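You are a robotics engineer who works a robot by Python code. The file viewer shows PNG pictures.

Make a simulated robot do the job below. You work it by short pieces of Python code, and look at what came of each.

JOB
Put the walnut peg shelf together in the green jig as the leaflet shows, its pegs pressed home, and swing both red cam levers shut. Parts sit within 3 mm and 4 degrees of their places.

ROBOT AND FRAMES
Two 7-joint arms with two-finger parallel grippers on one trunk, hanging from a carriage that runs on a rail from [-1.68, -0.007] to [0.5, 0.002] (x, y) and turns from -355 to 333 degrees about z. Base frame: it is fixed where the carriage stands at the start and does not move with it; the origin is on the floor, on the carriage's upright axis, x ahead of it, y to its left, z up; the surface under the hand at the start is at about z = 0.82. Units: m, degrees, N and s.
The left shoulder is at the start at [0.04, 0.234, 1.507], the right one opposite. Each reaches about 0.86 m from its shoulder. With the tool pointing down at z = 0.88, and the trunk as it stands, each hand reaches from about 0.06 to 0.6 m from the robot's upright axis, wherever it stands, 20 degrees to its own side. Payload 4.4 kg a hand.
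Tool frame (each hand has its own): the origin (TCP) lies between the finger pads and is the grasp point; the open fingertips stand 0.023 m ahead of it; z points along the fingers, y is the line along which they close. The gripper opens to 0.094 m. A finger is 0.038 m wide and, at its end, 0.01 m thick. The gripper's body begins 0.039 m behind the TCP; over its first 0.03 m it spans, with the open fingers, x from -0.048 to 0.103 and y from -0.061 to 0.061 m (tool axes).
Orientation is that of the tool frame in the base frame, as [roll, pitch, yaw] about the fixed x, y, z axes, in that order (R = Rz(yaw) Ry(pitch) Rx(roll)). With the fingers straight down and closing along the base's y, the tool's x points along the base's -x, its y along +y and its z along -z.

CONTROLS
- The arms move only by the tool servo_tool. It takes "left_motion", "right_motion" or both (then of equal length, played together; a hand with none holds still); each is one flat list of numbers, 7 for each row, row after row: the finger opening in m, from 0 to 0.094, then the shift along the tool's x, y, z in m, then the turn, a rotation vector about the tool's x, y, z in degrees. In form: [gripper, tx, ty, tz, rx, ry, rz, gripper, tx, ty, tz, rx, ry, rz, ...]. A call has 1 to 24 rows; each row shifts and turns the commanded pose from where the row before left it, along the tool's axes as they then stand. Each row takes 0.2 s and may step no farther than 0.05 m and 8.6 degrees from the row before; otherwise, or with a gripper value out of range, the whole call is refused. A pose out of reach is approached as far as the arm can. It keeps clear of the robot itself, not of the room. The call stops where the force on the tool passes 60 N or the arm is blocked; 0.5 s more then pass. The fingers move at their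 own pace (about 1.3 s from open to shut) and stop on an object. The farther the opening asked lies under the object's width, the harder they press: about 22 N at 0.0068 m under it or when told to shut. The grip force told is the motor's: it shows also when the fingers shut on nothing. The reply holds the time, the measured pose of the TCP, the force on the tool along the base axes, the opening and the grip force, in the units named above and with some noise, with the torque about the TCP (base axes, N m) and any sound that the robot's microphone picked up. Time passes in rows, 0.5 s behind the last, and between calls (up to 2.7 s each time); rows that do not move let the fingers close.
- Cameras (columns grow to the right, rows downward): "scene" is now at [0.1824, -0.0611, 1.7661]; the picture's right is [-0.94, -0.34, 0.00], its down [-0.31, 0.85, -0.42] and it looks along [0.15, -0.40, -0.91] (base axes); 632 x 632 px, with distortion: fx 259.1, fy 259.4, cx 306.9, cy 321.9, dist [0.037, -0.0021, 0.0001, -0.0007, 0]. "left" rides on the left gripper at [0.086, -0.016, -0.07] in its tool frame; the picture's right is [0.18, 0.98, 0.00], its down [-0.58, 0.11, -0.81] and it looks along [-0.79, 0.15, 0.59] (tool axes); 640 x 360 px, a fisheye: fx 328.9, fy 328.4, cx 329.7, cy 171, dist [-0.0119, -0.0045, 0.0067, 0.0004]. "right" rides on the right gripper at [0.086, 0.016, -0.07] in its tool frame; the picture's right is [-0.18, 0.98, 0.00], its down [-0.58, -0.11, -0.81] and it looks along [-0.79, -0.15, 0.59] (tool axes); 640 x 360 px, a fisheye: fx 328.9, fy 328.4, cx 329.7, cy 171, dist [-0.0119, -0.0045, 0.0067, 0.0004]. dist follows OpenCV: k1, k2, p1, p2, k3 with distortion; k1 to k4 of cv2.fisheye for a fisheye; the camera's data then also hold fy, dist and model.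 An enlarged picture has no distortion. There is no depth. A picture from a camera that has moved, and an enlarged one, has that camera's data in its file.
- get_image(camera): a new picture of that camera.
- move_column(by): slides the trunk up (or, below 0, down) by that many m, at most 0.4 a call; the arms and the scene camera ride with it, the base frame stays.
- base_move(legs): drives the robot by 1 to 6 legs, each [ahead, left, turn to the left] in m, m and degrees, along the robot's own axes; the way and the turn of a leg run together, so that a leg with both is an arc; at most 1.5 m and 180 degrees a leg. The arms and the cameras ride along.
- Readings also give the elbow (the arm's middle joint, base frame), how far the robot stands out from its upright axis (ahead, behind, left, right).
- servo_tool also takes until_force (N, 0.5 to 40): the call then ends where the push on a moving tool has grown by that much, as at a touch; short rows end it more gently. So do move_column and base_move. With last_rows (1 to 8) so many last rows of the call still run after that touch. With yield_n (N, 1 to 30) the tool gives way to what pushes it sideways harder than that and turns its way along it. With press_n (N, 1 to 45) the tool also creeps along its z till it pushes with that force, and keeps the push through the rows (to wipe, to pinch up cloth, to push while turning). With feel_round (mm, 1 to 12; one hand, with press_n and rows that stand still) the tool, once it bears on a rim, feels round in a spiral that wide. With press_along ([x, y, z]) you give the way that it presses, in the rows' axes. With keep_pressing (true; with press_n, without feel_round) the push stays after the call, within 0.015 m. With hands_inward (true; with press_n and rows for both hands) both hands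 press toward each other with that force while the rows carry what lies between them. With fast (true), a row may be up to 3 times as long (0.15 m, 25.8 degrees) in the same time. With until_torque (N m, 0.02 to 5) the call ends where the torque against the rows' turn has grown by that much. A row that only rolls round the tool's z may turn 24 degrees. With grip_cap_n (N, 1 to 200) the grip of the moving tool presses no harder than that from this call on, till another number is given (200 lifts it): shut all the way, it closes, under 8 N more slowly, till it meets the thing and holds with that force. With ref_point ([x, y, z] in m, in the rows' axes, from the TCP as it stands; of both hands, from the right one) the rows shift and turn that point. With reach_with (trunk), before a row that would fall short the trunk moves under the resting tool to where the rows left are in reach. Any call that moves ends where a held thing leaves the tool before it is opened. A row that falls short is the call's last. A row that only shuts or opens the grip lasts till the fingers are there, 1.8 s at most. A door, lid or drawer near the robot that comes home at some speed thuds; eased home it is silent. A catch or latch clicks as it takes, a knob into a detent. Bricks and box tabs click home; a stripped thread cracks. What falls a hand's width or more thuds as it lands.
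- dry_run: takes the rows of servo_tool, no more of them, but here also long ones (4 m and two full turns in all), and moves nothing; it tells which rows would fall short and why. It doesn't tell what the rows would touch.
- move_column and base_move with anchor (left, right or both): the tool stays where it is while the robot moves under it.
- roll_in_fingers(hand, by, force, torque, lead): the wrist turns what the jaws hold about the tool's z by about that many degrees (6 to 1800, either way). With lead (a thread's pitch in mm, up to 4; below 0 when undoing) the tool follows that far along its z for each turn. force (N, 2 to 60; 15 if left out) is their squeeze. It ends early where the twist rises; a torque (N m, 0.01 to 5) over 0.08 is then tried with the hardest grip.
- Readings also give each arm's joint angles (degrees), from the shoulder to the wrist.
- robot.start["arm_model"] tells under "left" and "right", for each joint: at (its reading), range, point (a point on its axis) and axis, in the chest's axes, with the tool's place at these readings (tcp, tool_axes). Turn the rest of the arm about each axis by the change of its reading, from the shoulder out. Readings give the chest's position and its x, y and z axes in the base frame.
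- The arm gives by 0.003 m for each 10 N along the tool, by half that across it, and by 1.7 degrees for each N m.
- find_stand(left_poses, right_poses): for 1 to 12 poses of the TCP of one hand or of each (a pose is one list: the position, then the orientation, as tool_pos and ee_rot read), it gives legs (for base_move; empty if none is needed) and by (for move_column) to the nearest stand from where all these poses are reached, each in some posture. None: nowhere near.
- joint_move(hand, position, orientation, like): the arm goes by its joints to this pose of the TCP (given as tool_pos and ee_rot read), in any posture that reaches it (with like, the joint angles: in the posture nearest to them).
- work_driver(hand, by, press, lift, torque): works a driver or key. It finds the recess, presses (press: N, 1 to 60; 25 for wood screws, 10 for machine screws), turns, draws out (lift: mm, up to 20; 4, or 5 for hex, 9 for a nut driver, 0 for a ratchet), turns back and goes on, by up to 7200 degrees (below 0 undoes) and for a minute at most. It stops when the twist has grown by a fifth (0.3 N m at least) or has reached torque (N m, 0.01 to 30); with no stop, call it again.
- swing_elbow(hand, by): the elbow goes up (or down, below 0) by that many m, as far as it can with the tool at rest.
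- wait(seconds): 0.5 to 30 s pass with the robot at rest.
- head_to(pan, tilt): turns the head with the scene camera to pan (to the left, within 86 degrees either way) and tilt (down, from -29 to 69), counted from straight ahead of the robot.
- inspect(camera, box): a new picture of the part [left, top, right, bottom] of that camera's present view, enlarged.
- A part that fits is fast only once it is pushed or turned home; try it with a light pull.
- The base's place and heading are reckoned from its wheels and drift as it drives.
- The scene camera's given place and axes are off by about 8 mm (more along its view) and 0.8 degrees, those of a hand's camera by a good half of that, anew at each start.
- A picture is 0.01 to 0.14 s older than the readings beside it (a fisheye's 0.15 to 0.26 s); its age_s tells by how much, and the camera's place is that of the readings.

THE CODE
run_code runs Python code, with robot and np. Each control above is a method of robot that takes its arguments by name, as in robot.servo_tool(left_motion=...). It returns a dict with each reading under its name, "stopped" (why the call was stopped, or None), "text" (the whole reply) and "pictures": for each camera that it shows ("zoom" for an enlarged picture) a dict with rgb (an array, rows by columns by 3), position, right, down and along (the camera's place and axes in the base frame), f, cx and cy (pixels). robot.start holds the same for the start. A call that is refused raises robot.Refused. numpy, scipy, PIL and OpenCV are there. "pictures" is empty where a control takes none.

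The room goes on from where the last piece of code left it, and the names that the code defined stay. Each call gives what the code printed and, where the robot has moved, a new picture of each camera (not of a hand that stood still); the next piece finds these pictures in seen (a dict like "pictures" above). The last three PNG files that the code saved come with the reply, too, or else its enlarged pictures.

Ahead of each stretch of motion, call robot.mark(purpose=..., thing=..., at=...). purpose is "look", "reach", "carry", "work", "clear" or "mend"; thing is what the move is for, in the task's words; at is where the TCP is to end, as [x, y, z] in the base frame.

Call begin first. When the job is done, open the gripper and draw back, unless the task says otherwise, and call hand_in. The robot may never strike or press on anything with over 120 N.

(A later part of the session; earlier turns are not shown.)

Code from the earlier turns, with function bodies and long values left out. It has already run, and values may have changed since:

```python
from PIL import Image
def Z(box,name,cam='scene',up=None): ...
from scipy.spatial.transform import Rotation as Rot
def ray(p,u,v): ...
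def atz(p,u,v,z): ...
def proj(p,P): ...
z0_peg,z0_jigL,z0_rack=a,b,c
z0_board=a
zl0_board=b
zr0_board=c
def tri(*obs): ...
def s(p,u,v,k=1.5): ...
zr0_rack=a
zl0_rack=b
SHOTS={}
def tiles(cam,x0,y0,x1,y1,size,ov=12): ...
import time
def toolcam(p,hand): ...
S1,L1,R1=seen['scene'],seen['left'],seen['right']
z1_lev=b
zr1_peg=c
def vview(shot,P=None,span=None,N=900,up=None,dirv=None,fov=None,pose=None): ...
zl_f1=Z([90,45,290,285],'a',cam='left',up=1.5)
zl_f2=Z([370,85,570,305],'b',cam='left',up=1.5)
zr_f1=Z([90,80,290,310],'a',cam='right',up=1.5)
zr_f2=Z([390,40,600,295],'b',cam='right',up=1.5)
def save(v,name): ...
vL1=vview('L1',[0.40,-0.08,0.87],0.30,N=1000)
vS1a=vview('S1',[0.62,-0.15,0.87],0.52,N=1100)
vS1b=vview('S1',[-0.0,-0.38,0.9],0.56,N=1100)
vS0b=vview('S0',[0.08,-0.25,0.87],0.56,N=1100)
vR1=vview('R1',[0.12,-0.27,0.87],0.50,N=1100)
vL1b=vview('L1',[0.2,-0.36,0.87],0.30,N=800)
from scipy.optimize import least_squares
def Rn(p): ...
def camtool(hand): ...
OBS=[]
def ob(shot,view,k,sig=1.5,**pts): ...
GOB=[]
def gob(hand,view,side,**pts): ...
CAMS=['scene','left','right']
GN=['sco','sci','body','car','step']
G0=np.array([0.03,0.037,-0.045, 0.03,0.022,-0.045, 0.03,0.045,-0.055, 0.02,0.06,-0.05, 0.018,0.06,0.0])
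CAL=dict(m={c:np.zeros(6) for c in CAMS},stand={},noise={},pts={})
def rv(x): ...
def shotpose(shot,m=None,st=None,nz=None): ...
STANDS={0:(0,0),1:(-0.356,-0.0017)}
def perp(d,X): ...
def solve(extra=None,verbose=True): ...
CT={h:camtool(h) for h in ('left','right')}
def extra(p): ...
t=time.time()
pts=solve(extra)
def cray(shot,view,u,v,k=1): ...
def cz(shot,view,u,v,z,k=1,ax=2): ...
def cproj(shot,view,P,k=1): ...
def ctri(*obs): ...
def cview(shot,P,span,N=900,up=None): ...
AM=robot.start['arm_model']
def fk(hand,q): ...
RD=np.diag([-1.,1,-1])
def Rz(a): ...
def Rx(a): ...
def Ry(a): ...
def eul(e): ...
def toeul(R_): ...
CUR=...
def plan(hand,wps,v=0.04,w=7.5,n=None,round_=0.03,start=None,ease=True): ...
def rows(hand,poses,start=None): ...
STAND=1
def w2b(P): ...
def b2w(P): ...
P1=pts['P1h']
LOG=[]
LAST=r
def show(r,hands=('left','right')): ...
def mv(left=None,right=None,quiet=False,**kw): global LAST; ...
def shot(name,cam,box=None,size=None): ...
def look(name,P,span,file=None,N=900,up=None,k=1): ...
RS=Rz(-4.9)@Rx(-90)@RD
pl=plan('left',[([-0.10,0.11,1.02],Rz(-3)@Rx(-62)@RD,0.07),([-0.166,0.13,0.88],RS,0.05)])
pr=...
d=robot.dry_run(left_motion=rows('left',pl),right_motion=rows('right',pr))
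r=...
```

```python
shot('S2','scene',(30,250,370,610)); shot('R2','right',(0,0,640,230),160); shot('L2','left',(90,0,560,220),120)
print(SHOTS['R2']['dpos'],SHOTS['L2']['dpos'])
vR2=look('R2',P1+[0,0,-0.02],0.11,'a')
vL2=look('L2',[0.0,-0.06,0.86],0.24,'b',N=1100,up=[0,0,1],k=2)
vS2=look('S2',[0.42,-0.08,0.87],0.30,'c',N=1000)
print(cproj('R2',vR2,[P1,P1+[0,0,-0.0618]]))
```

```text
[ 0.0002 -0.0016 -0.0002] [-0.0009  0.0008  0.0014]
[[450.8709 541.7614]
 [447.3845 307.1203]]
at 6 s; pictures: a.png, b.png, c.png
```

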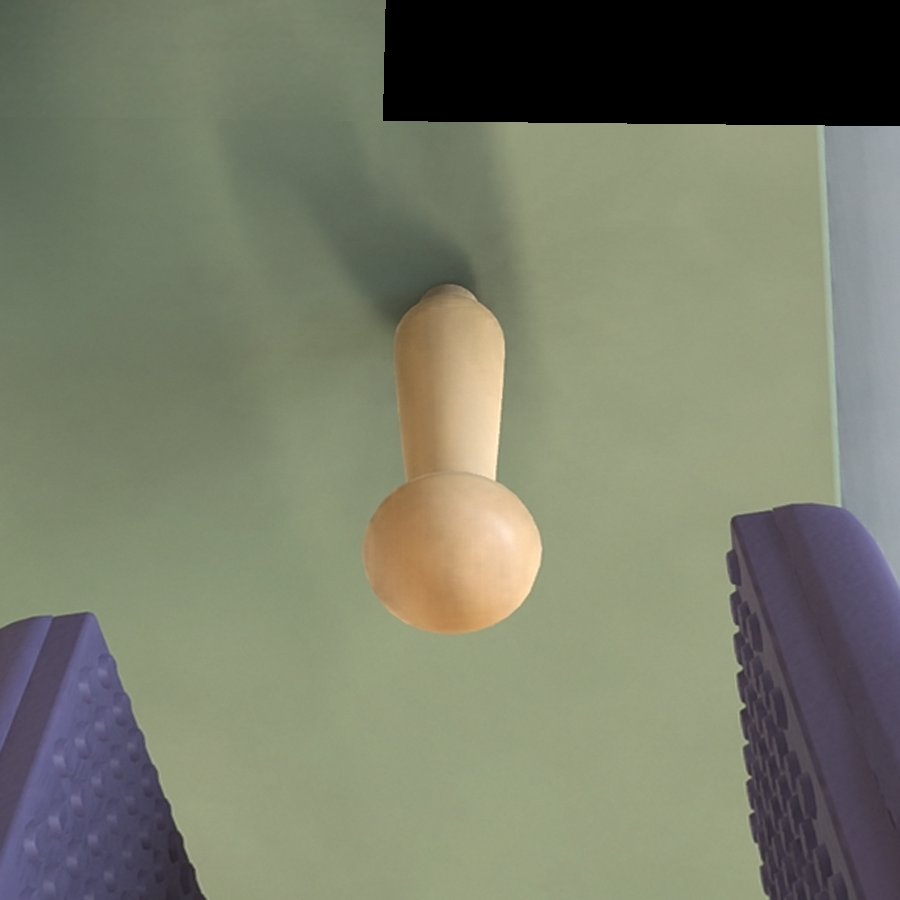

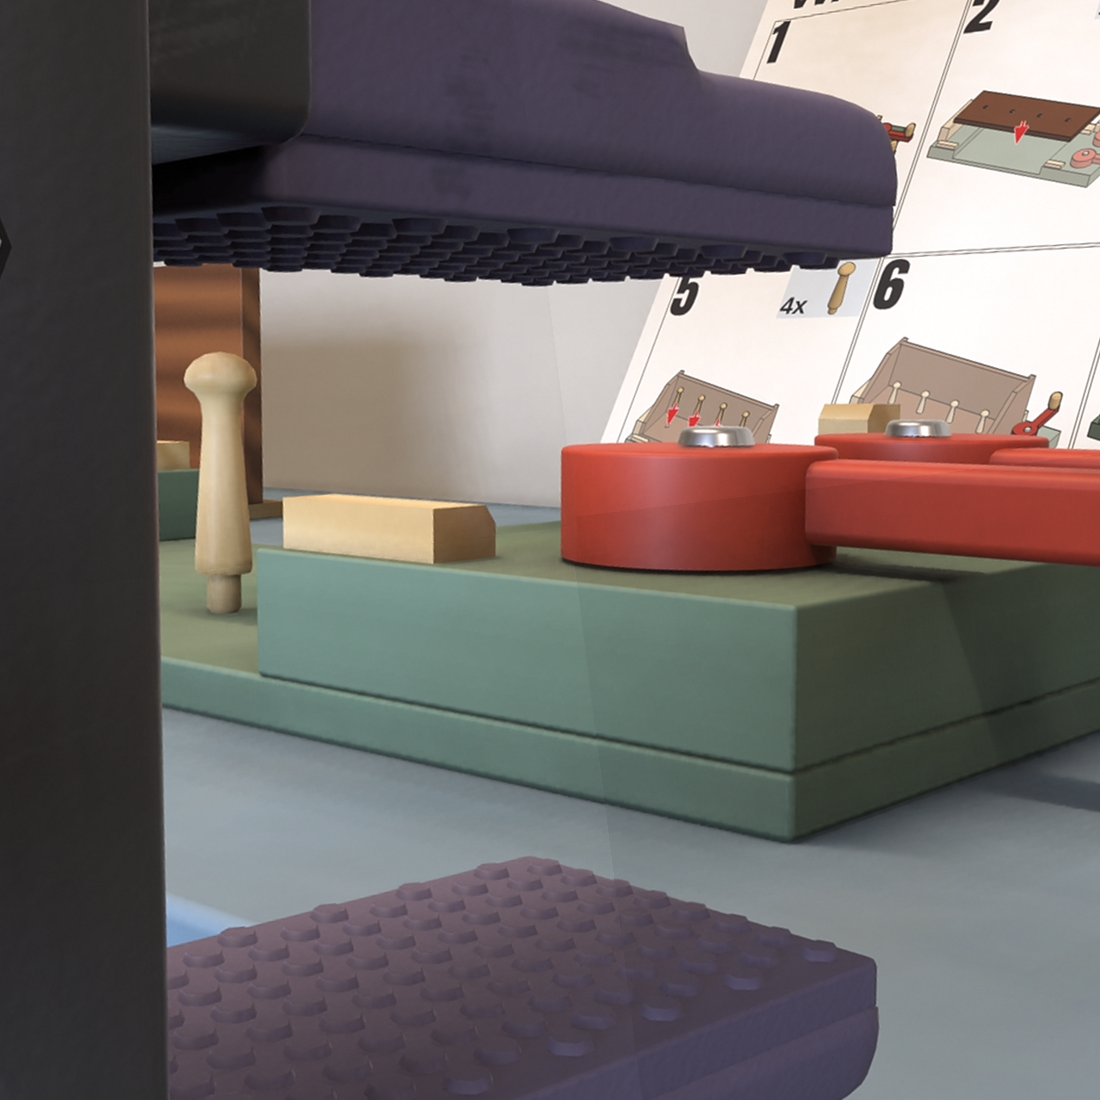

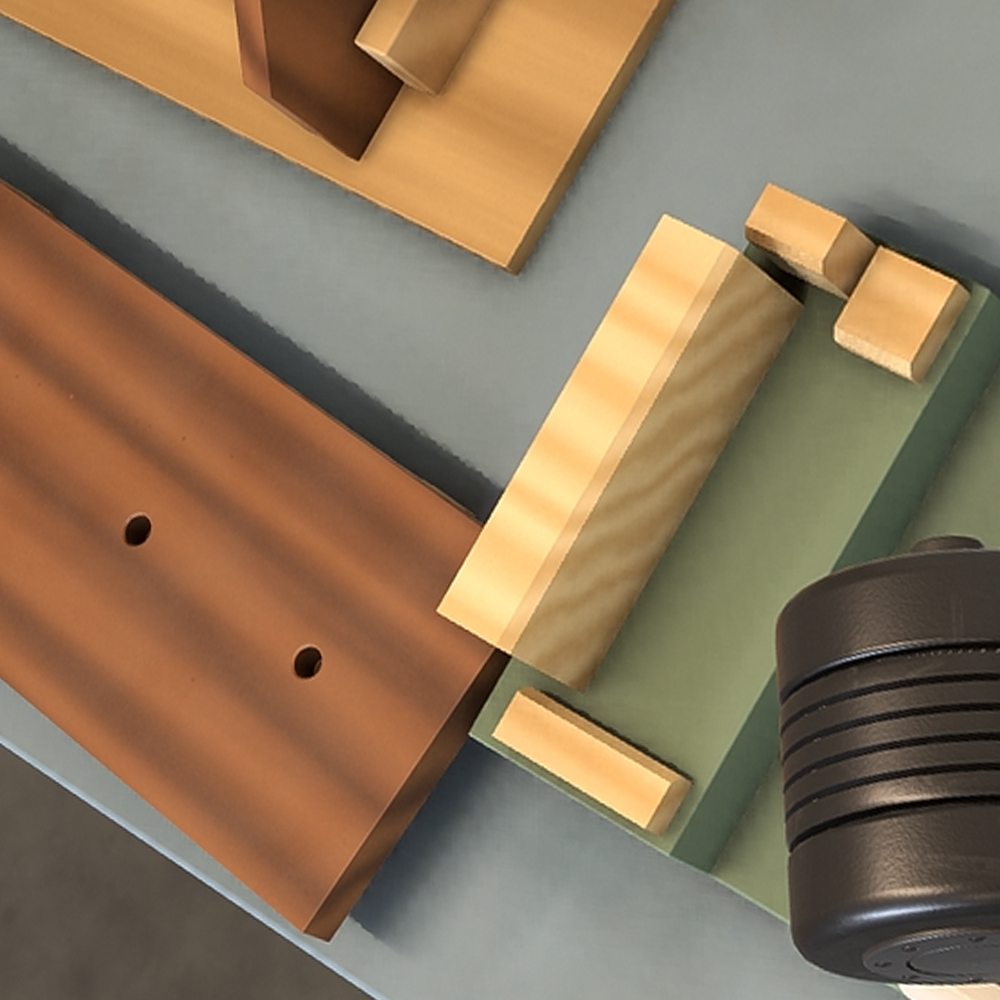

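```python
OBS[:]=[x for x in OBS if not (x[0]=='S1' and x[1]=='lfx1')]
ob('R2',vR2,1,sig=2,P1h=(452.5,552))
ob('L2',vL2,1,P1h=(220.5,375),jRFi=(258,547),jRF=(795,606),rRo1=(283,496),rRo2=(433,508),lfx1=(881,257),piv2=(716,426),piv1=(918,420.5),pR1=(899,405))
ob('S1',z1_lev,1.5,jRF=(337,688),jRFi=(44,566),rRo1=(48,563),rRo2=(143,603),piv2=(259,516),piv1=(331,330))
ob('S0',vS0b,1,rRo1=(521,1022),rRo2=(613,1047))
ob('S2',vS2,1,h1=(307,662),h2=(137,529),bNF=(305,934),bNFl=(330,941),fTOF=(436,611),fTOR=(665,213),fBIF=(584,691),fBIR=(804,304),jLF=(468,734),jLFi=(671,855),jLFib=(710,872),rLo1=(491,737),rLo2=(646,830),pL1=(769,183),rkNF=(507,270),rkNFb=(519,276),sNbf=(360,160),jLRi=(990,288))
pts=solve(extra)
for n in sorted(pts): print(n,pts[n])
print({k:np.round(v*1e3,1) for k,v in CAL['noise'].items()})
def height(shot,view,u,v,P):
    o,d=cray(shot,view,u,v); t=((np.array(P)[:2]-o[:2])@d[:2])/(d[:2]@d[:2]); return o+d*t
print('jig corner',[height('L2',vL2,795,v,pts['jRF'])[2] for v in (606,773,843)])
print('peg',[height('L2',vL2,222,v,pts['P1h'])[2] for v in (352,375,400,560,573,610)])
print('peg dia',[np.linalg.norm(height('L2',vL2,a,v,pts['P1h'])-height('L2',vL2,b,v,pts['P1h'])) for a,b,v in ((184,257,377),(201,242,410),(195,252,555),(206,241,595))])
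vH=look('S2',[-0.22,-0.1,0.835],0.24,'a',N=1000)
vR2b=cview('R2',[0.2,-0.31,0.85],0.16,700); save(vR2b,'b')
vC=look('S2',[-0.01,-0.11,0.87],0.26,'c',N=1100)
```

```text
scene [-2.8759  5.1171 10.5333] [-0.0056 -0.4814 -0.0637] sd [1.1518 1.6236 1.9198] [0.0989 0.0701 0.0645]
left [ 0.4825  2.9285 -5.0638] [ 0.5505  0.208  -0.052 ] sd [0.3148 0.4778 0.9272] [0.0771 0.0837 0.0566]
right [-1.3965  1.9121  4.5789] [-0.1488 -0.0851  0.0191] sd [0.2792 0.4844 0.8741] [0.1029 0.084  0.0531]
stands {0: array([0., 0., 0.]), 1: array([ 0.002 ,  0.0001, -0.0003])} tp [0.0184 0.0473 0.0228]
rms 0.5120626698206201 0.32177181808615624
outl []
P1h [ 0.1325 -0.0722  0.8973]
bFF [0.7624 0.0312 0.864 ]
bFR [ 0.7521 -0.0978  0.8635]
bNF [0.4069 0.0617 0.8638]
bNFl [0.4072 0.0619 0.8484]
bR1 [ 0.0428 -0.1984  0.8699]
fBIF [ 0.3664 -0.0424  0.8612]
fBIR [ 0.3673 -0.1732  0.8609]
fTOF [ 0.3926 -0.0419  0.9096]
fTOR [ 0.3931 -0.1733  0.9098]
h1 [ 0.4553 -0.0071  0.8631]
h2 [ 0.5385 -0.0143  0.8631]
h3 [ 0.6214 -0.0214  0.8632]
h4 [ 0.7047 -0.0289  0.8631]
jLF [ 0.3931 -0.0143  0.8609]
jLFi [ 0.3147 -0.0151  0.8602]
jLFib [ 0.3138 -0.0154  0.8348]
jLRi [ 0.3158 -0.201   0.8615]
jRF [-0.0931 -0.0168  0.8597]
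jRFi [ 0.0453 -0.0162  0.8599]
lfA [ 0.2161 -0.305   0.8271]
lfb1 [ 0.1079 -0.3071  0.8324]
lfb2 [ 0.0072 -0.306   0.8334]
lfb3 [-0.0934 -0.306   0.8297]
lfc [ 0.2065 -0.3079  0.8324]
lfl [ 0.2063 -0.3735  0.9448]
lfx1 [ 0.1073 -0.3731  0.9446]
lfx2 [ 0.0066 -0.372   0.944 ]
pL1 [ 0.3806 -0.197   0.8895]
pR1 [-0.004  -0.1994  0.8896]
piv1 [-0.0385 -0.1497  0.8868]
piv2 [-0.0391 -0.0678  0.887 ]
rLo1 [ 0.3792 -0.0178  0.8715]
rLo2 [ 0.3194 -0.0185  0.872 ]
rRo1 [ 0.0408 -0.0193  0.8711]
rRo2 [-0.0052 -0.0197  0.871 ]
rkFF [ 0.8274 -0.145   0.8275]
rkNF [ 0.49   -0.1463  0.8273]
rkNFb [ 0.4903 -0.1462  0.8194]
rkNR [ 0.4909 -0.3849  0.8268]
sFbf [ 0.7488 -0.1545  0.8287]
sFtf [ 0.7566 -0.2283  0.9719]
sFtf2 [ 0.7447 -0.2284  0.9719]
sFtr [ 0.7572 -0.2983  0.9702]
sFtr2 [ 0.7461 -0.2987  0.9702]
sNbf [ 0.5629 -0.1557  0.8292]
sNbr [ 0.564  -0.2982  0.8286]
sNtf [ 0.5631 -0.228   0.9742]
sNtf2 [ 0.5756 -0.2284  0.9741]
sNtr [ 0.5656 -0.2988  0.9726]
sNtr2 [ 0.5771 -0.2982  0.973 ]
shNF [ 0.4816 -0.3493  0.9569]
shNFb [ 0.4816 -0.3488  0.829 ]
shNR [ 0.4817 -0.3613  0.9571]
{'L0': array([ 0.5,  0.3, -0.1, -0.1,  0.4,  0.3]), 'L1': array([-0. , -0.2,  0.9, -0.1, -0.4, -0.3]), 'L2': array([-0.5, -0.2, -0.3,  0.1,  0.2, -0.1]), 'R0': array([ 0.2,  0. ,  0. ,  0.1,  0. , -0.1]), 'R1': array([ 0. ,  0.4, -0.1,  0.2, -0.1, -0.1]), 'R2': array([-0.3, -0.3, -0.1, -0. ,  0.1, -0. ]), 'S0': array([-0.1, -0. ,  0. , -0. ,  0. , -0. ]), 'S1': array([ 0.3, -0.1,  0.1, -0. , -0.1, -0. ]), 'S2': array([-0.2,  0.1, -0.1,  0. ,  0.1,  0. ])}
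jig corner [np.float64(0.859753534101086), np.float64(0.83207233254957), np.float64(0.820307716763196)]
peg [np.float64(0.903588602218424), np.float64(0.8973338786747278), np.float64(0.8905166553761739), np.float64(0.8464220170905813), np.float64(0.8428036508923406), np.float64(0.8324755310661334)]
peg dia [np.float64(0.019609458851818154), np.float64(0.01103907912625446), np.float64(0.015478010633367232), np.float64(0.009527628153289548)]
at 6 s; pictures: a.png, b.png, c.png
```

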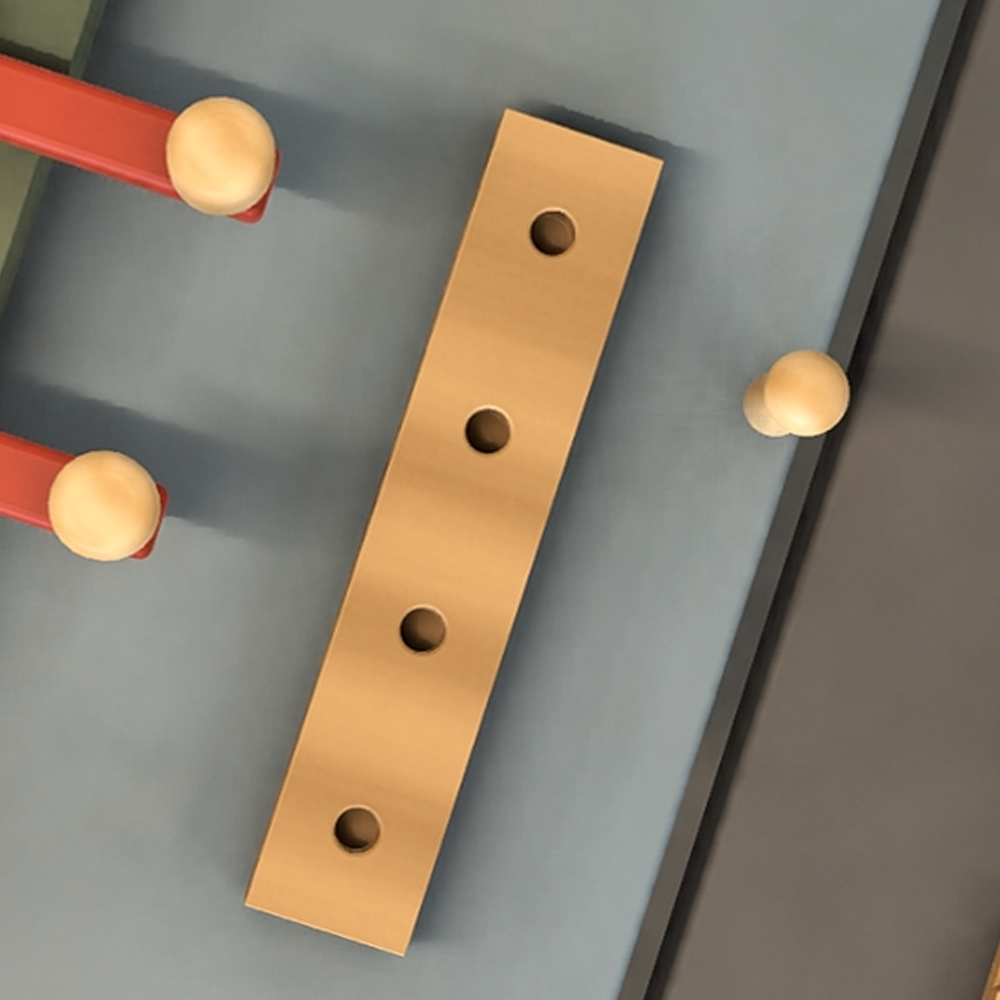

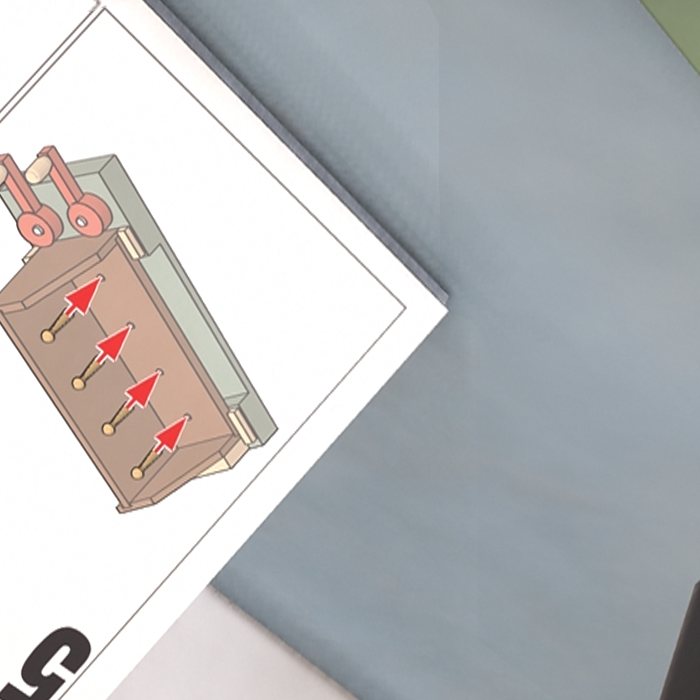

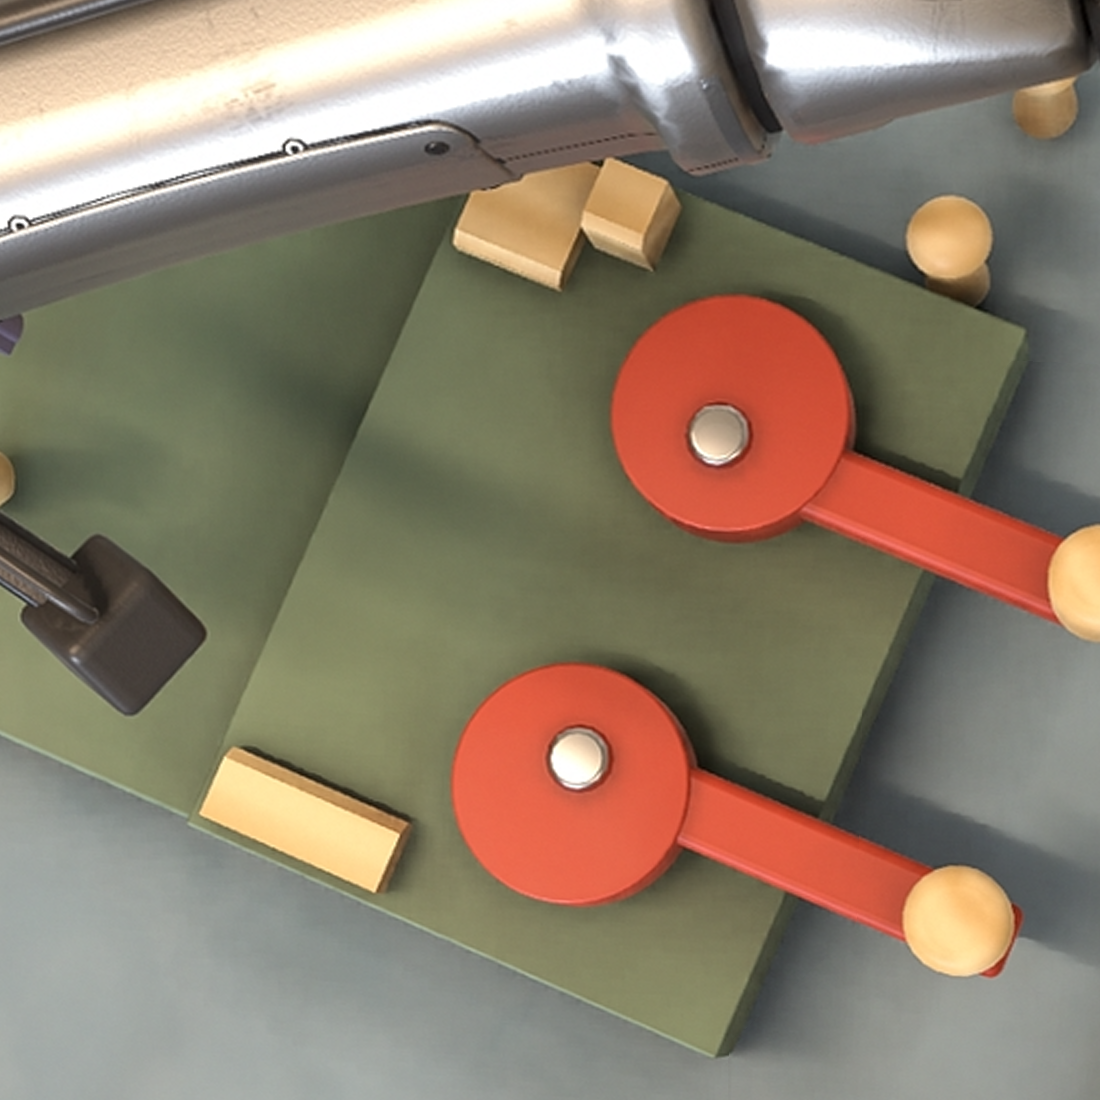

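```python
def toolpose(name):
    """tool pose in the world frame at a hand shot"""
    sh=SHOTS[name]; h=sh['cam']; R_,t=shotpose(name); Rc,tc=CT[h]; m=CAL['m'][h]
    Rt=R_@(Rc@rv(m[3:])).T; return Rt,t-Rt@(tc+Rc@m[:3])
def sync(hand,name=None,a=0.7):
    p=w2b(toolpose(name)[1]) if name else np.array(LAST[hand+'_tool_pos'])
    CUR[hand]['p']=CUR[hand]['p']+a*(p-CUR[hand]['p'])
    Q=eul(LAST[hand+'_ee_rot']); CUR[hand]['R']=CUR[hand]['R']@rv(a*Rot.from_matrix(CUR[hand]['R'].T@Q).as_rotvec())
def hold(pose,g=None,n=1): return [(pose[0],pose[1],pose[2] if g is None else g)]*n
def st_(pose): return dict(p=pose[0],R=pose[1],g=pose[2])
def cur(hand): return (CUR[hand]['p'],CUR[hand]['R'],CUR[hand]['g'])
sync('right','R2'); P1=pts['P1h']
tgt=w2b(P1+[0,0,0.008])
pr=plan('right',[(tgt,RD,0.05)],v=0.018)
pr+=hold(pr[-1],0.0,2)
robot.mark(purpose='reach',thing='peg standing in the green jig',at=list(map(float,tgt)))
r=mv(right=pr)
shot('R3','right'); shot('L3','left')
vR3=look('R3',P1+[0,0,-0.022],0.09,'a'); vL3=look('L3',P1+[0,0,-0.01],0.14,'b',up=[0,0,1])
print(toolpose('R3')[1],SHOTS['R3']['dpos'])
```

```text
t 8.3 stopped None out [0.542, 0.094, 0.422, 0.314] chest [-0.3564, -0.0016, 1.507] {'left_mean force': [-0.4, -0.13, -0.32], 'right_mean force': [-0.09, -0.29, -0.01], "right joints allow a turn about the tool's z of": [130.0, -230.0]}
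  right [0.1304, -0.0717, 0.905] [-179.9, -0.1, 179.8] F [-0.2, 0.0, 0.8] T [-0.01, 0.01, -0.03] w 0.018 22.6 q [26.4, 2.8, -43.2, 55.6, 20.4, -74.9, 33.9] el [-0.1295, -0.2302, 1.1825] | cmd [ 0.1305 -0.0722  0.9053]
[ 0.1326 -0.0719  0.905 ] [-0.0001  0.0005  0.0002]
at 8 s; pictures: scene, right, a.png, b.png
```

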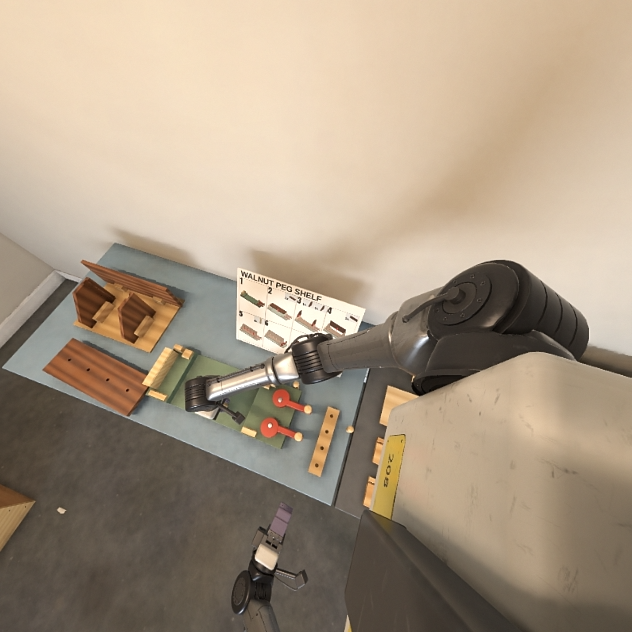

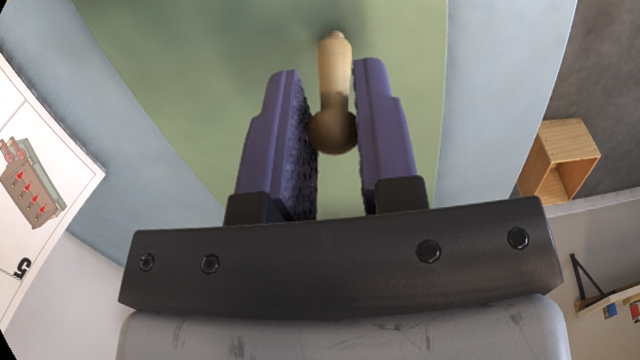

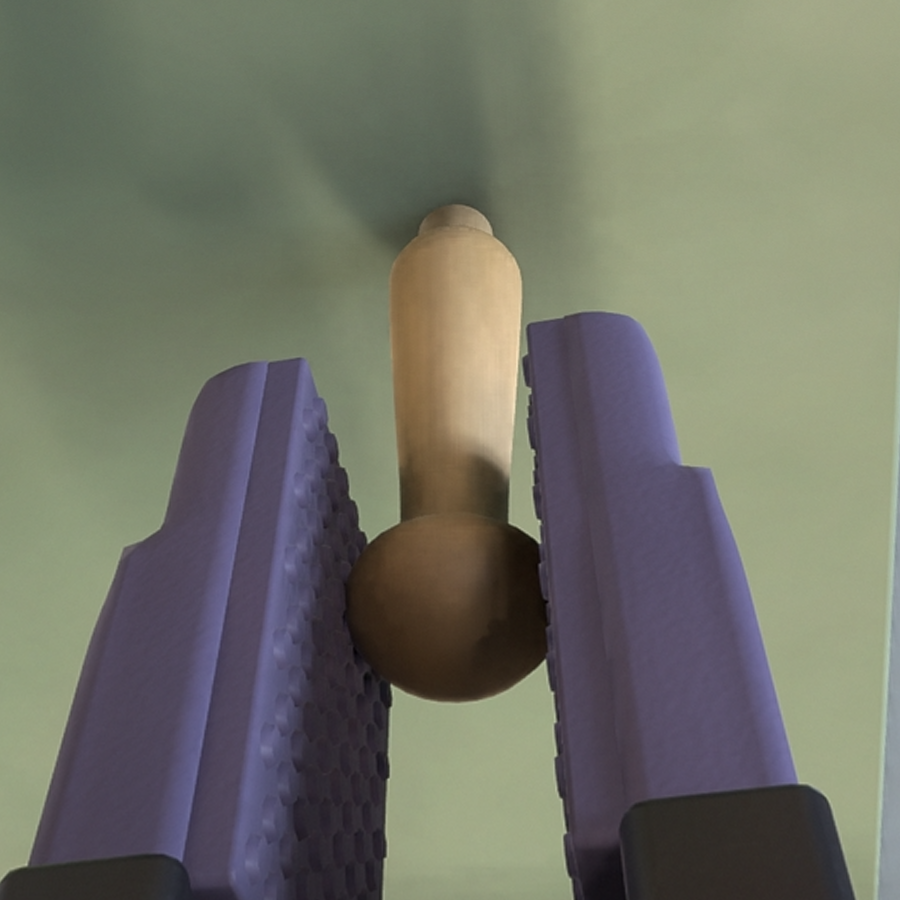

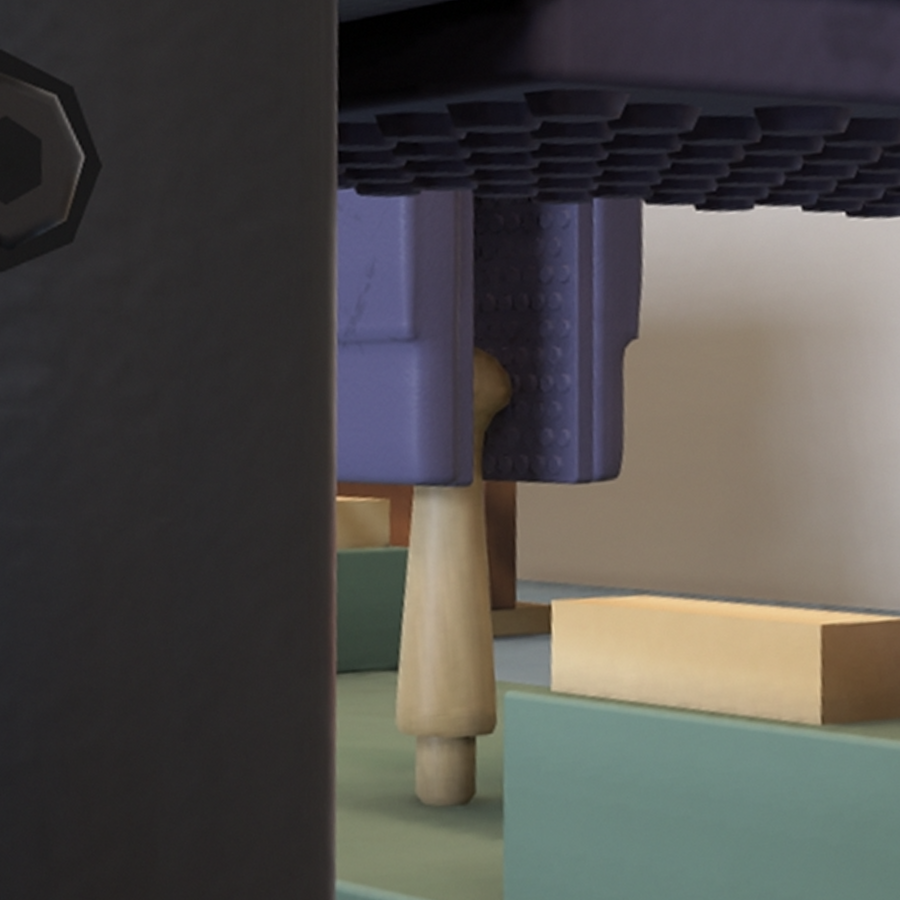

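```python
print('finger tip z',height('L3',vL3,470,487,P1+[-0.0184,0.0095,0]))
H4=cz('S2',vH,357,829,0.838); print(H4)
c=CUR['right']['p']; h=w2b(H4)
pr=plan('right',[([c[0],c[1],0.99],None,None),([0.02,-0.045,1.02],None,None),([h[0]+0.005,h[1],1.02],None,None),([h[0],h[1],0.94],None,None)],round_=0.045)
d=robot.dry_run(right_motion=rows('right',pr+[(np.array([h[0],h[1],0.895]),RD,0)])); print(len(pr),d['text'])
if d['text']=='every row is in reach':
    robot.mark(purpose='carry',thing='peg from the jig to the peg holder',at=[float(h[0]),float(h[1]),0.9])
    r=mv(right=pr)
    shot('R4','right',(0,0,640,230),160); shot('S4','scene',(150,330,330,460))
    vR4=look('R4',H4+[0,0,0.02],0.10,'a'); print(toolpose('R4')[1],SHOTS['R4']['dpos'])
```

```text
finger tip z [ 0.1144 -0.0624  0.8821]
[-0.2124 -0.0146  0.838 ]
15 every row is in reach
t 11.7 stopped None out [0.261, 0.094, 0.422, 0.373] chest [-0.3564, -0.0016, 1.5069] {"right joints allow a turn about the tool's z of": [110.0, -310.0]}
  right [-0.2136, -0.015, 0.9392] [-179.9, -0.1, 179.8] F [-0.6, -0.2, -0.4] T [-0.02, 0.0, 0.01] w 0.018 21.8 q [-9.0, 14.8, -62.0, 106.0, -1.1, -88.9, 63.1] el [-0.3612, -0.3038, 1.1372] | cmd [-0.2144 -0.0147  0.94  ]
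[-0.2116 -0.0154  0.9396] [-0.      0.0005 -0.0007]
at 12 s; pictures: scene, right, a.png
```

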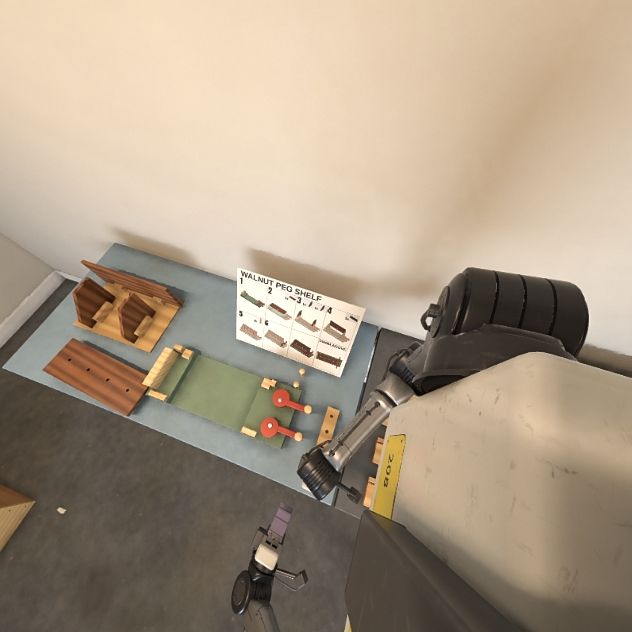

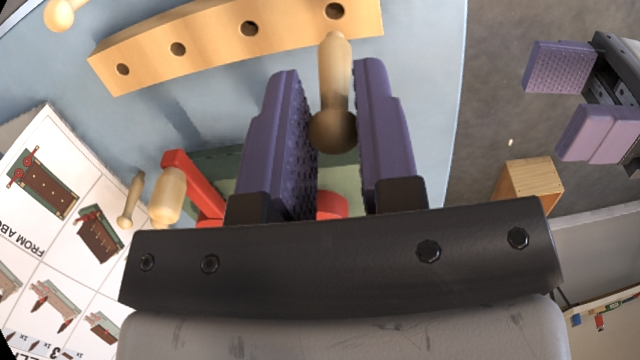

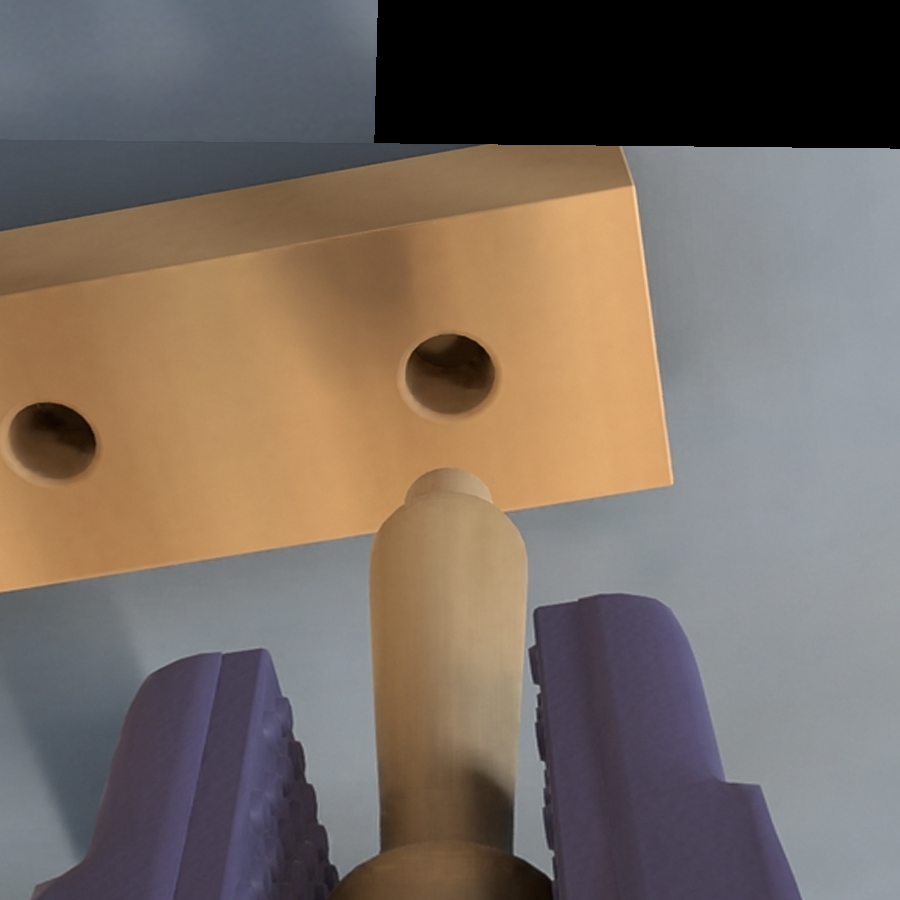

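```python
from PIL import ImageDraw
def overlay(shot,view,polys,file,k=1,col=(0,255,255)):
    im=Image.fromarray(view['rgb']).copy(); d=ImageDraw.Draw(im)
    for P in polys:
        uv=cproj(shot,view,np.array(P))
        if len(uv)==1: u,v=uv[0]; d.line([u-4,v,u+4,v],fill=col); d.line([u,v-4,u,v+4],fill=col)
        else: d.line([tuple(x) for x in uv],fill=col)
    im.save(file+'.png')
def circ(c,r_,R_=np.eye(3)):
    a=np.linspace(0,2*np.pi,48); return np.array(c)+r_*(np.cos(a)[:,None]*R_[:,0]+np.sin(a)[:,None]*R_[:,1])
H4,e=ctri(('R4',vR4,451,375.5),('S2',vH,357,829)); print(H4,e)
H3,e=ctri(('R4',vR4,50,442),('S2',vH,423,630)); print(H3,e)
print(ctri(('R4',vR4,674,485),('S2',vH,244,905)),ctri(('R4',vR4,635,184),('S2',vH,405,957)))
Rt,tt=toolpose('R4')
tip=cz('R4',vR4,449,505,tt[2]-0.072); print('tip',tip,Rt.T@(tip-tt))
overlay('R4',vR4,[circ(H4,0.006),circ(H4-[0,0,0.001],0.0051),circ(tip,0.00475),circ(tip+[0,0,0.011],0.00775)],'a')
vR4b=look('R4',[-0.11,-0.2,0.87],0.24,'b',N=1000,up=[0,0,1])
vR4c=look('R4',[-0.25,-0.15,0.86],0.14,'c',N=800,up=[0,0,1])
```

```text
[-0.2123 -0.0145  0.839 ] [0.0002 0.0002]
[-0.2123 -0.0647  0.8397] [0.0002 0.0002]
(array([-0.1925,  0.0107,  0.8398]), array([0., 0.])) (array([-0.2327,  0.0106,  0.8398]), array([0., 0.]))
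tip [-0.2109 -0.015   0.8676] [-0.0008  0.0007  0.072 ]
at 12 s; pictures: a.png, b.png, c.png
```

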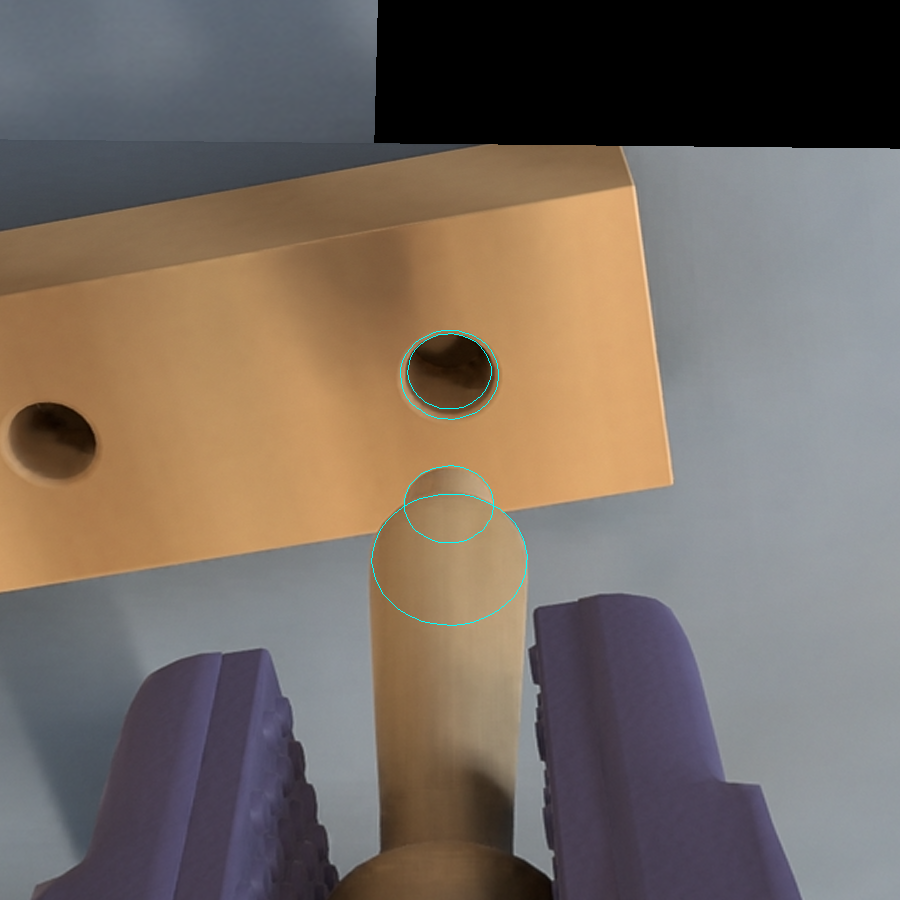

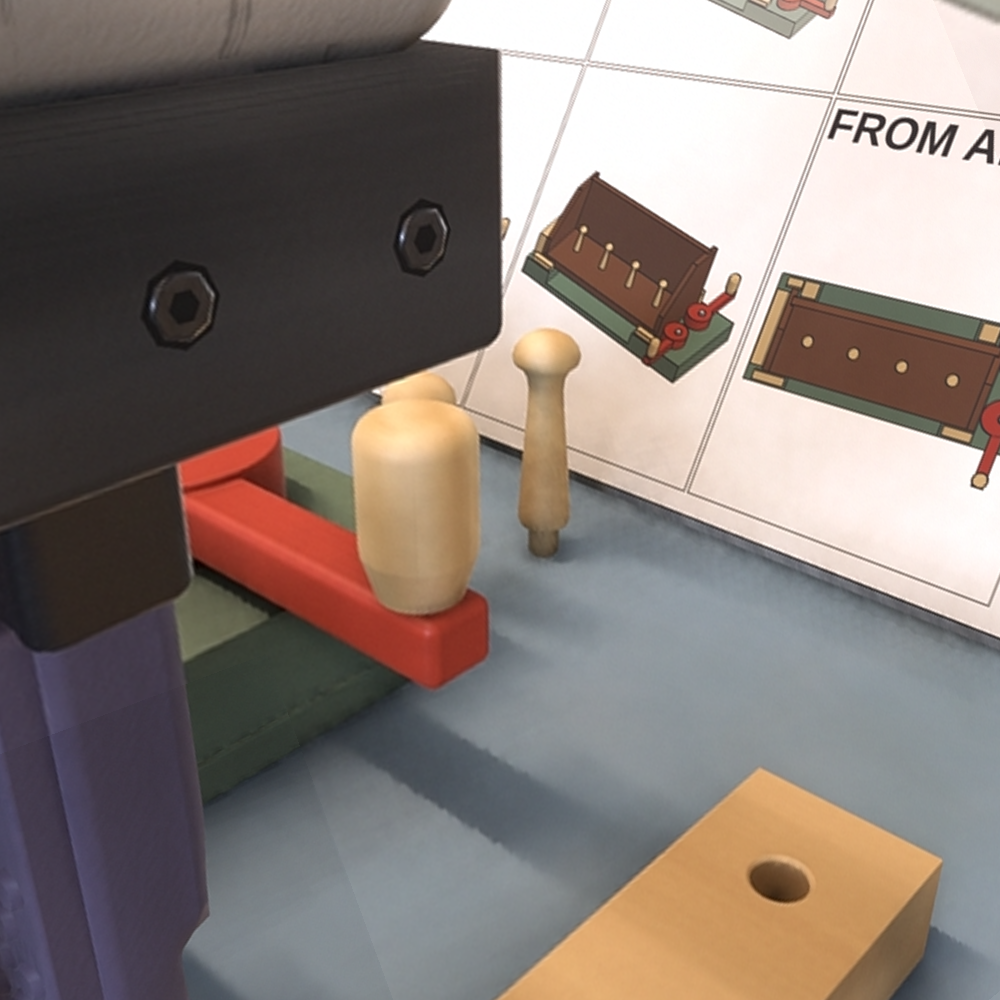

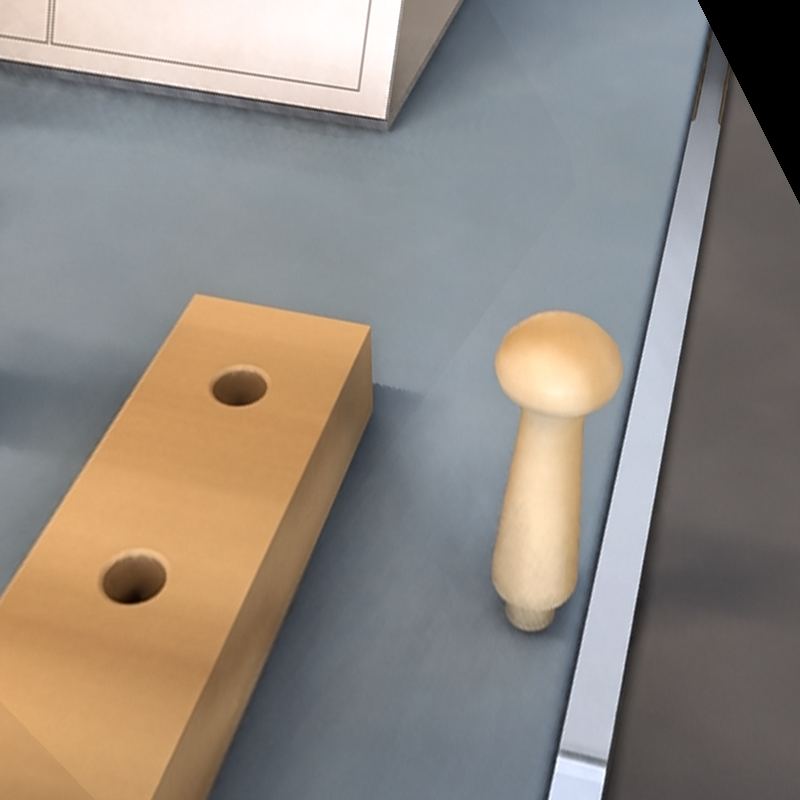

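```python
ob('R4',vR4,1,H4=(451,375.5),H3=(50,442),hoA=(674,485),hoB=(635,184))
ob('R4',vR4b,1,P3h=(547,353),lfb3=(687,490),lfx2=(585,62),lfb2=(463,411))
ob('R4',vR4c,1,P4h=(559,364),H1=(240,385.5),H2=(133,576),hoC=(196,294),hoD=(371,325))
ob('S2',vH,1,H4=(357,829),H3=(423,630),H2=(488,430),H1=(553,231.5),hoA=(244,905),hoB=(405,957),hoC=(506,108),hoD=(664,161),P4h=(807,393))
ob('S1',z1_lev,1.5,P3h=(490,127.5))
ob('R2',vR2b,1,lfA=(447,311),lfc=(406,307))
pts=solve(extra)
H4=cz('R4',vR4,451,375.5,0.840); Rt,tt=toolpose('R4'); tip=cz('R4',vR4,449,505.5,tt[2]-0.072)
dl=H4-tip; print(H4,tip,dl,tt,pts['P3h'],pts['P4h'])
c=CUR['right']['p']; dz=0.9025-tt[2]
pr=plan('right',[(c+[dl[0],dl[1],-0.015],None,None),(c+[dl[0],dl[1],dz-0.001],None,None)],v=0.005,round_=0.004)
r=mv(right=pr,until_force=3)
shot('R5','right'); vR5=look('R5',H4+[0,0,0.01],0.07,'a',N=700)
```

```text
scene [-1.651   4.8709  9.0874] [-0.0001 -0.5428 -0.0711] sd [1.121  1.5426 1.5807] [0.0961 0.0656 0.0604]
left [ 0.4604  3.0198 -5.4728] [ 0.5104  0.2505 -0.0607] sd [0.3075 0.4711 0.9289] [0.0754 0.0792 0.0549]
right [-1.4322  1.9909  4.1669] [-0.2074 -0.0949  0.0006] sd [0.2716 0.4738 0.8706] [0.0974 0.0764 0.0499]
stands {0: array([0., 0., 0.]), 1: array([ 0.001 ,  0.    , -0.0003])} tp [0.0184 0.0474 0.0227]
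rms 0.49817105421158697 0.30965838007696717
outl []
[-0.2123 -0.0147  0.84  ] [-0.2112 -0.0153  0.869 ] [-0.0012  0.0006 -0.029 ] [-0.212  -0.0156  0.941 ] [-0.0735 -0.2604  0.8835] [-0.2782 -0.1437  0.8828]
t 14.2 stopped stopped in row 10 (right hand): the force on the tool changed by as much as was asked; the commanded pose now lies on the row's line, as far along as the tool got out [0.261, 0.094, 0.422, 0.367] chest [-0.3564, -0.0016, 1.5069] {"right joints allow a turn about the tool's z of": [100.0, -310.0], 'stopped in row 10 (right hand)': "the force on the tool changed by as much as was asked; the commanded pose now lies on the row's line, as far along as the tool got"}
  right [-0.2141, -0.0146, 0.9069] [-179.9, -0.1, 179.8] F [0.4, 0.2, 1.1] T [0.0, 0.03, 0.01] w 0.018 22.1 q [-8.9, 13.8, -61.8, 99.6, -1.3, -83.4, 62.9] el [-0.3601, -0.2966, 1.139] | cmd [-0.2141 -0.0146  0.9069]
at 14 s; pictures: scene, right, a.png
```

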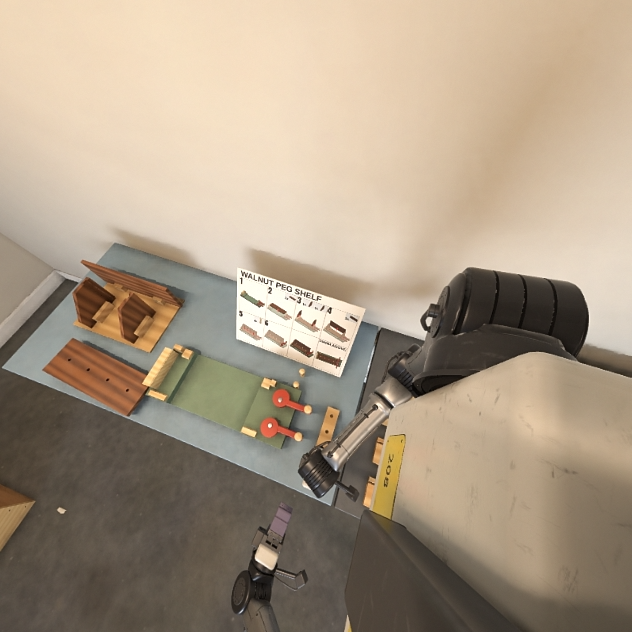

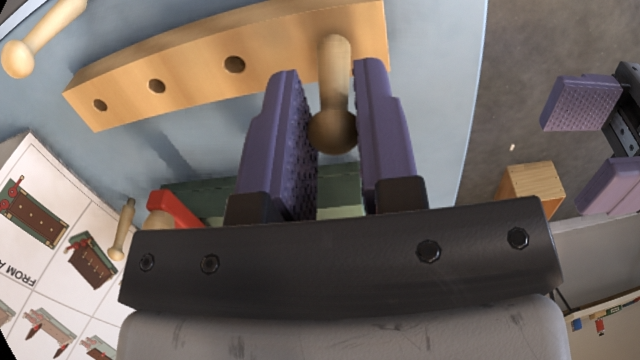

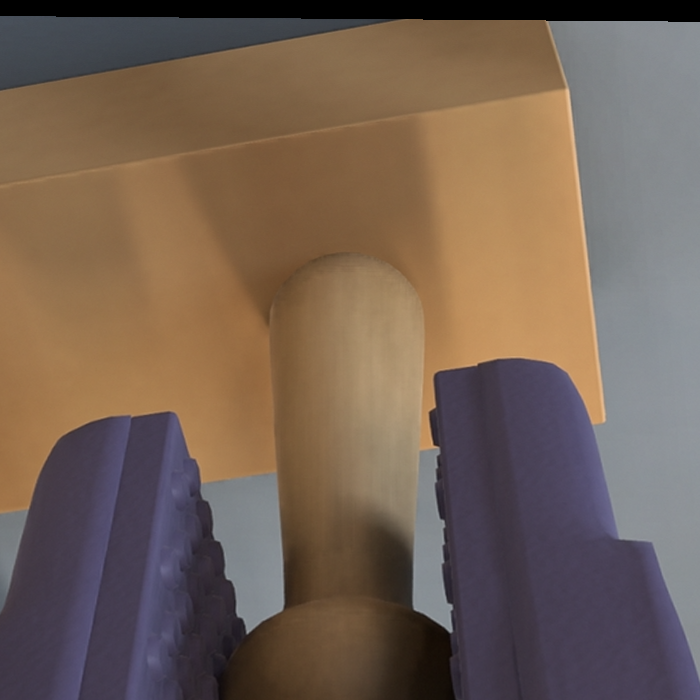

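```python
def locate(shot,view,corr,rot=False):
    """shift (and turn) of a shot that puts known world points on their pixels; stored as the shot's noise"""
    def f(x):
        CAL['noise'][shot]=np.r_[x[:3],x[3:]]
        e=np.concatenate([cproj(shot,(c[2] if len(c)>2 else view),c[0])[0]-c[1] for c in corr])
        return np.r_[e,x[3:]/(0.003 if rot else 0.0005),x[:3]/0.01]
    s_=least_squares(f,np.zeros(6),x_scale=1e-3); e=f(s_.x); print(shot,'shift mm',s_.x[:3]*1e3,'deg',np.degrees(s_.x[3:]),'px',np.round(e[:-6],1))
v=look('R5',[-0.21,-0.08,0.84],0.2,'a',N=900)
print(toolpose('R5')[1], cproj('R5',v,[pts[n] for n in ('H1','H2','H3','hoA','hoB')]))
locate('R5',vR5,[(pts['hoA'],(606,422)),(pts['hoB'],(569,88))])
Rt,tt=toolpose('R5'); print(tt,pts['hoA'],pts['hoB'],pts['H4'])
overlay('R5',vR5,[circ(tt+Rt@[-0.0008,0.0007,0.061],0.00775)],'b')
print(LOG[-1][2]['text'])
```

```text
[-0.2129 -0.0149  0.9066] [[166.4018 527.0416]
 [314.6012 483.9005]
 [502.0414 426.8703]
 [922.4365 401.7225]
 [874.6708 202.8055]]
R5 shift mm [-0.2185  0.023  -0.3175] deg [ 0.     -0.      0.0003] px [ 0.1 -0.  -0.   0. ]
[-0.2132 -0.0149  0.9063] [-0.194   0.0104  0.8433] [-0.2341  0.0102  0.844 ] [-0.2137 -0.0145  0.8427]
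time: 14.2
left_tool_pos: [-0.1666, 0.131, 0.881]
left_ee_rot: [-90.2, -0.1, 175.2]
left_force: [-0.6, 0.2, 0.8]
left_ft_torque: [0.0, 0.02, -0.02]
left_width: 0.049
left_finger_force: 0.0
left_joint angles: [-7.0, 19.8, -31.7, 55.3, 121.2, -80.5, -50.4]
left_elbow: [-0.3314, 0.3446, 1.1454]
right_tool_pos: [-0.2141, -0.0146, 0.9069]
right_ee_rot: [-179.9, -0.1, 179.8]
right_force: [0.4, 0.2, 1.1]
right_ft_torque: [0.0, 0.03, 0.01]
right_width: 0.018
right_finger_force: 22.1
right_joint angles: [-8.9, 13.8, -61.8, 99.6, -1.3, -83.4, 62.9]
right_elbow: [-0.3601, -0.2966, 1.139]
right joints allow a turn about the tool's z of: [100.0, -310.0]
trunk travel left (down, up): [-0.643, 0.127]
robot x, y, heading: [-0.3553, -0.0021, -0.0]
stands out: [0.261, 0.094, 0.422, 0.367]
chest position: [-0.3564, -0.0016, 1.5069]
chest axes: [[1.0, -0.0015, 0.0], [0.0015, 1.0, 0.0], [0.0, 0.0, 1.0]]
head pan, tilt: [-69.8, 65.1]
stopped in row 10 (right hand): the force on the tool changed by as much as was asked; the commanded pose now lies on the row's line, as far along as the tool got
at 14 s; pictures: a.png, b.png
```

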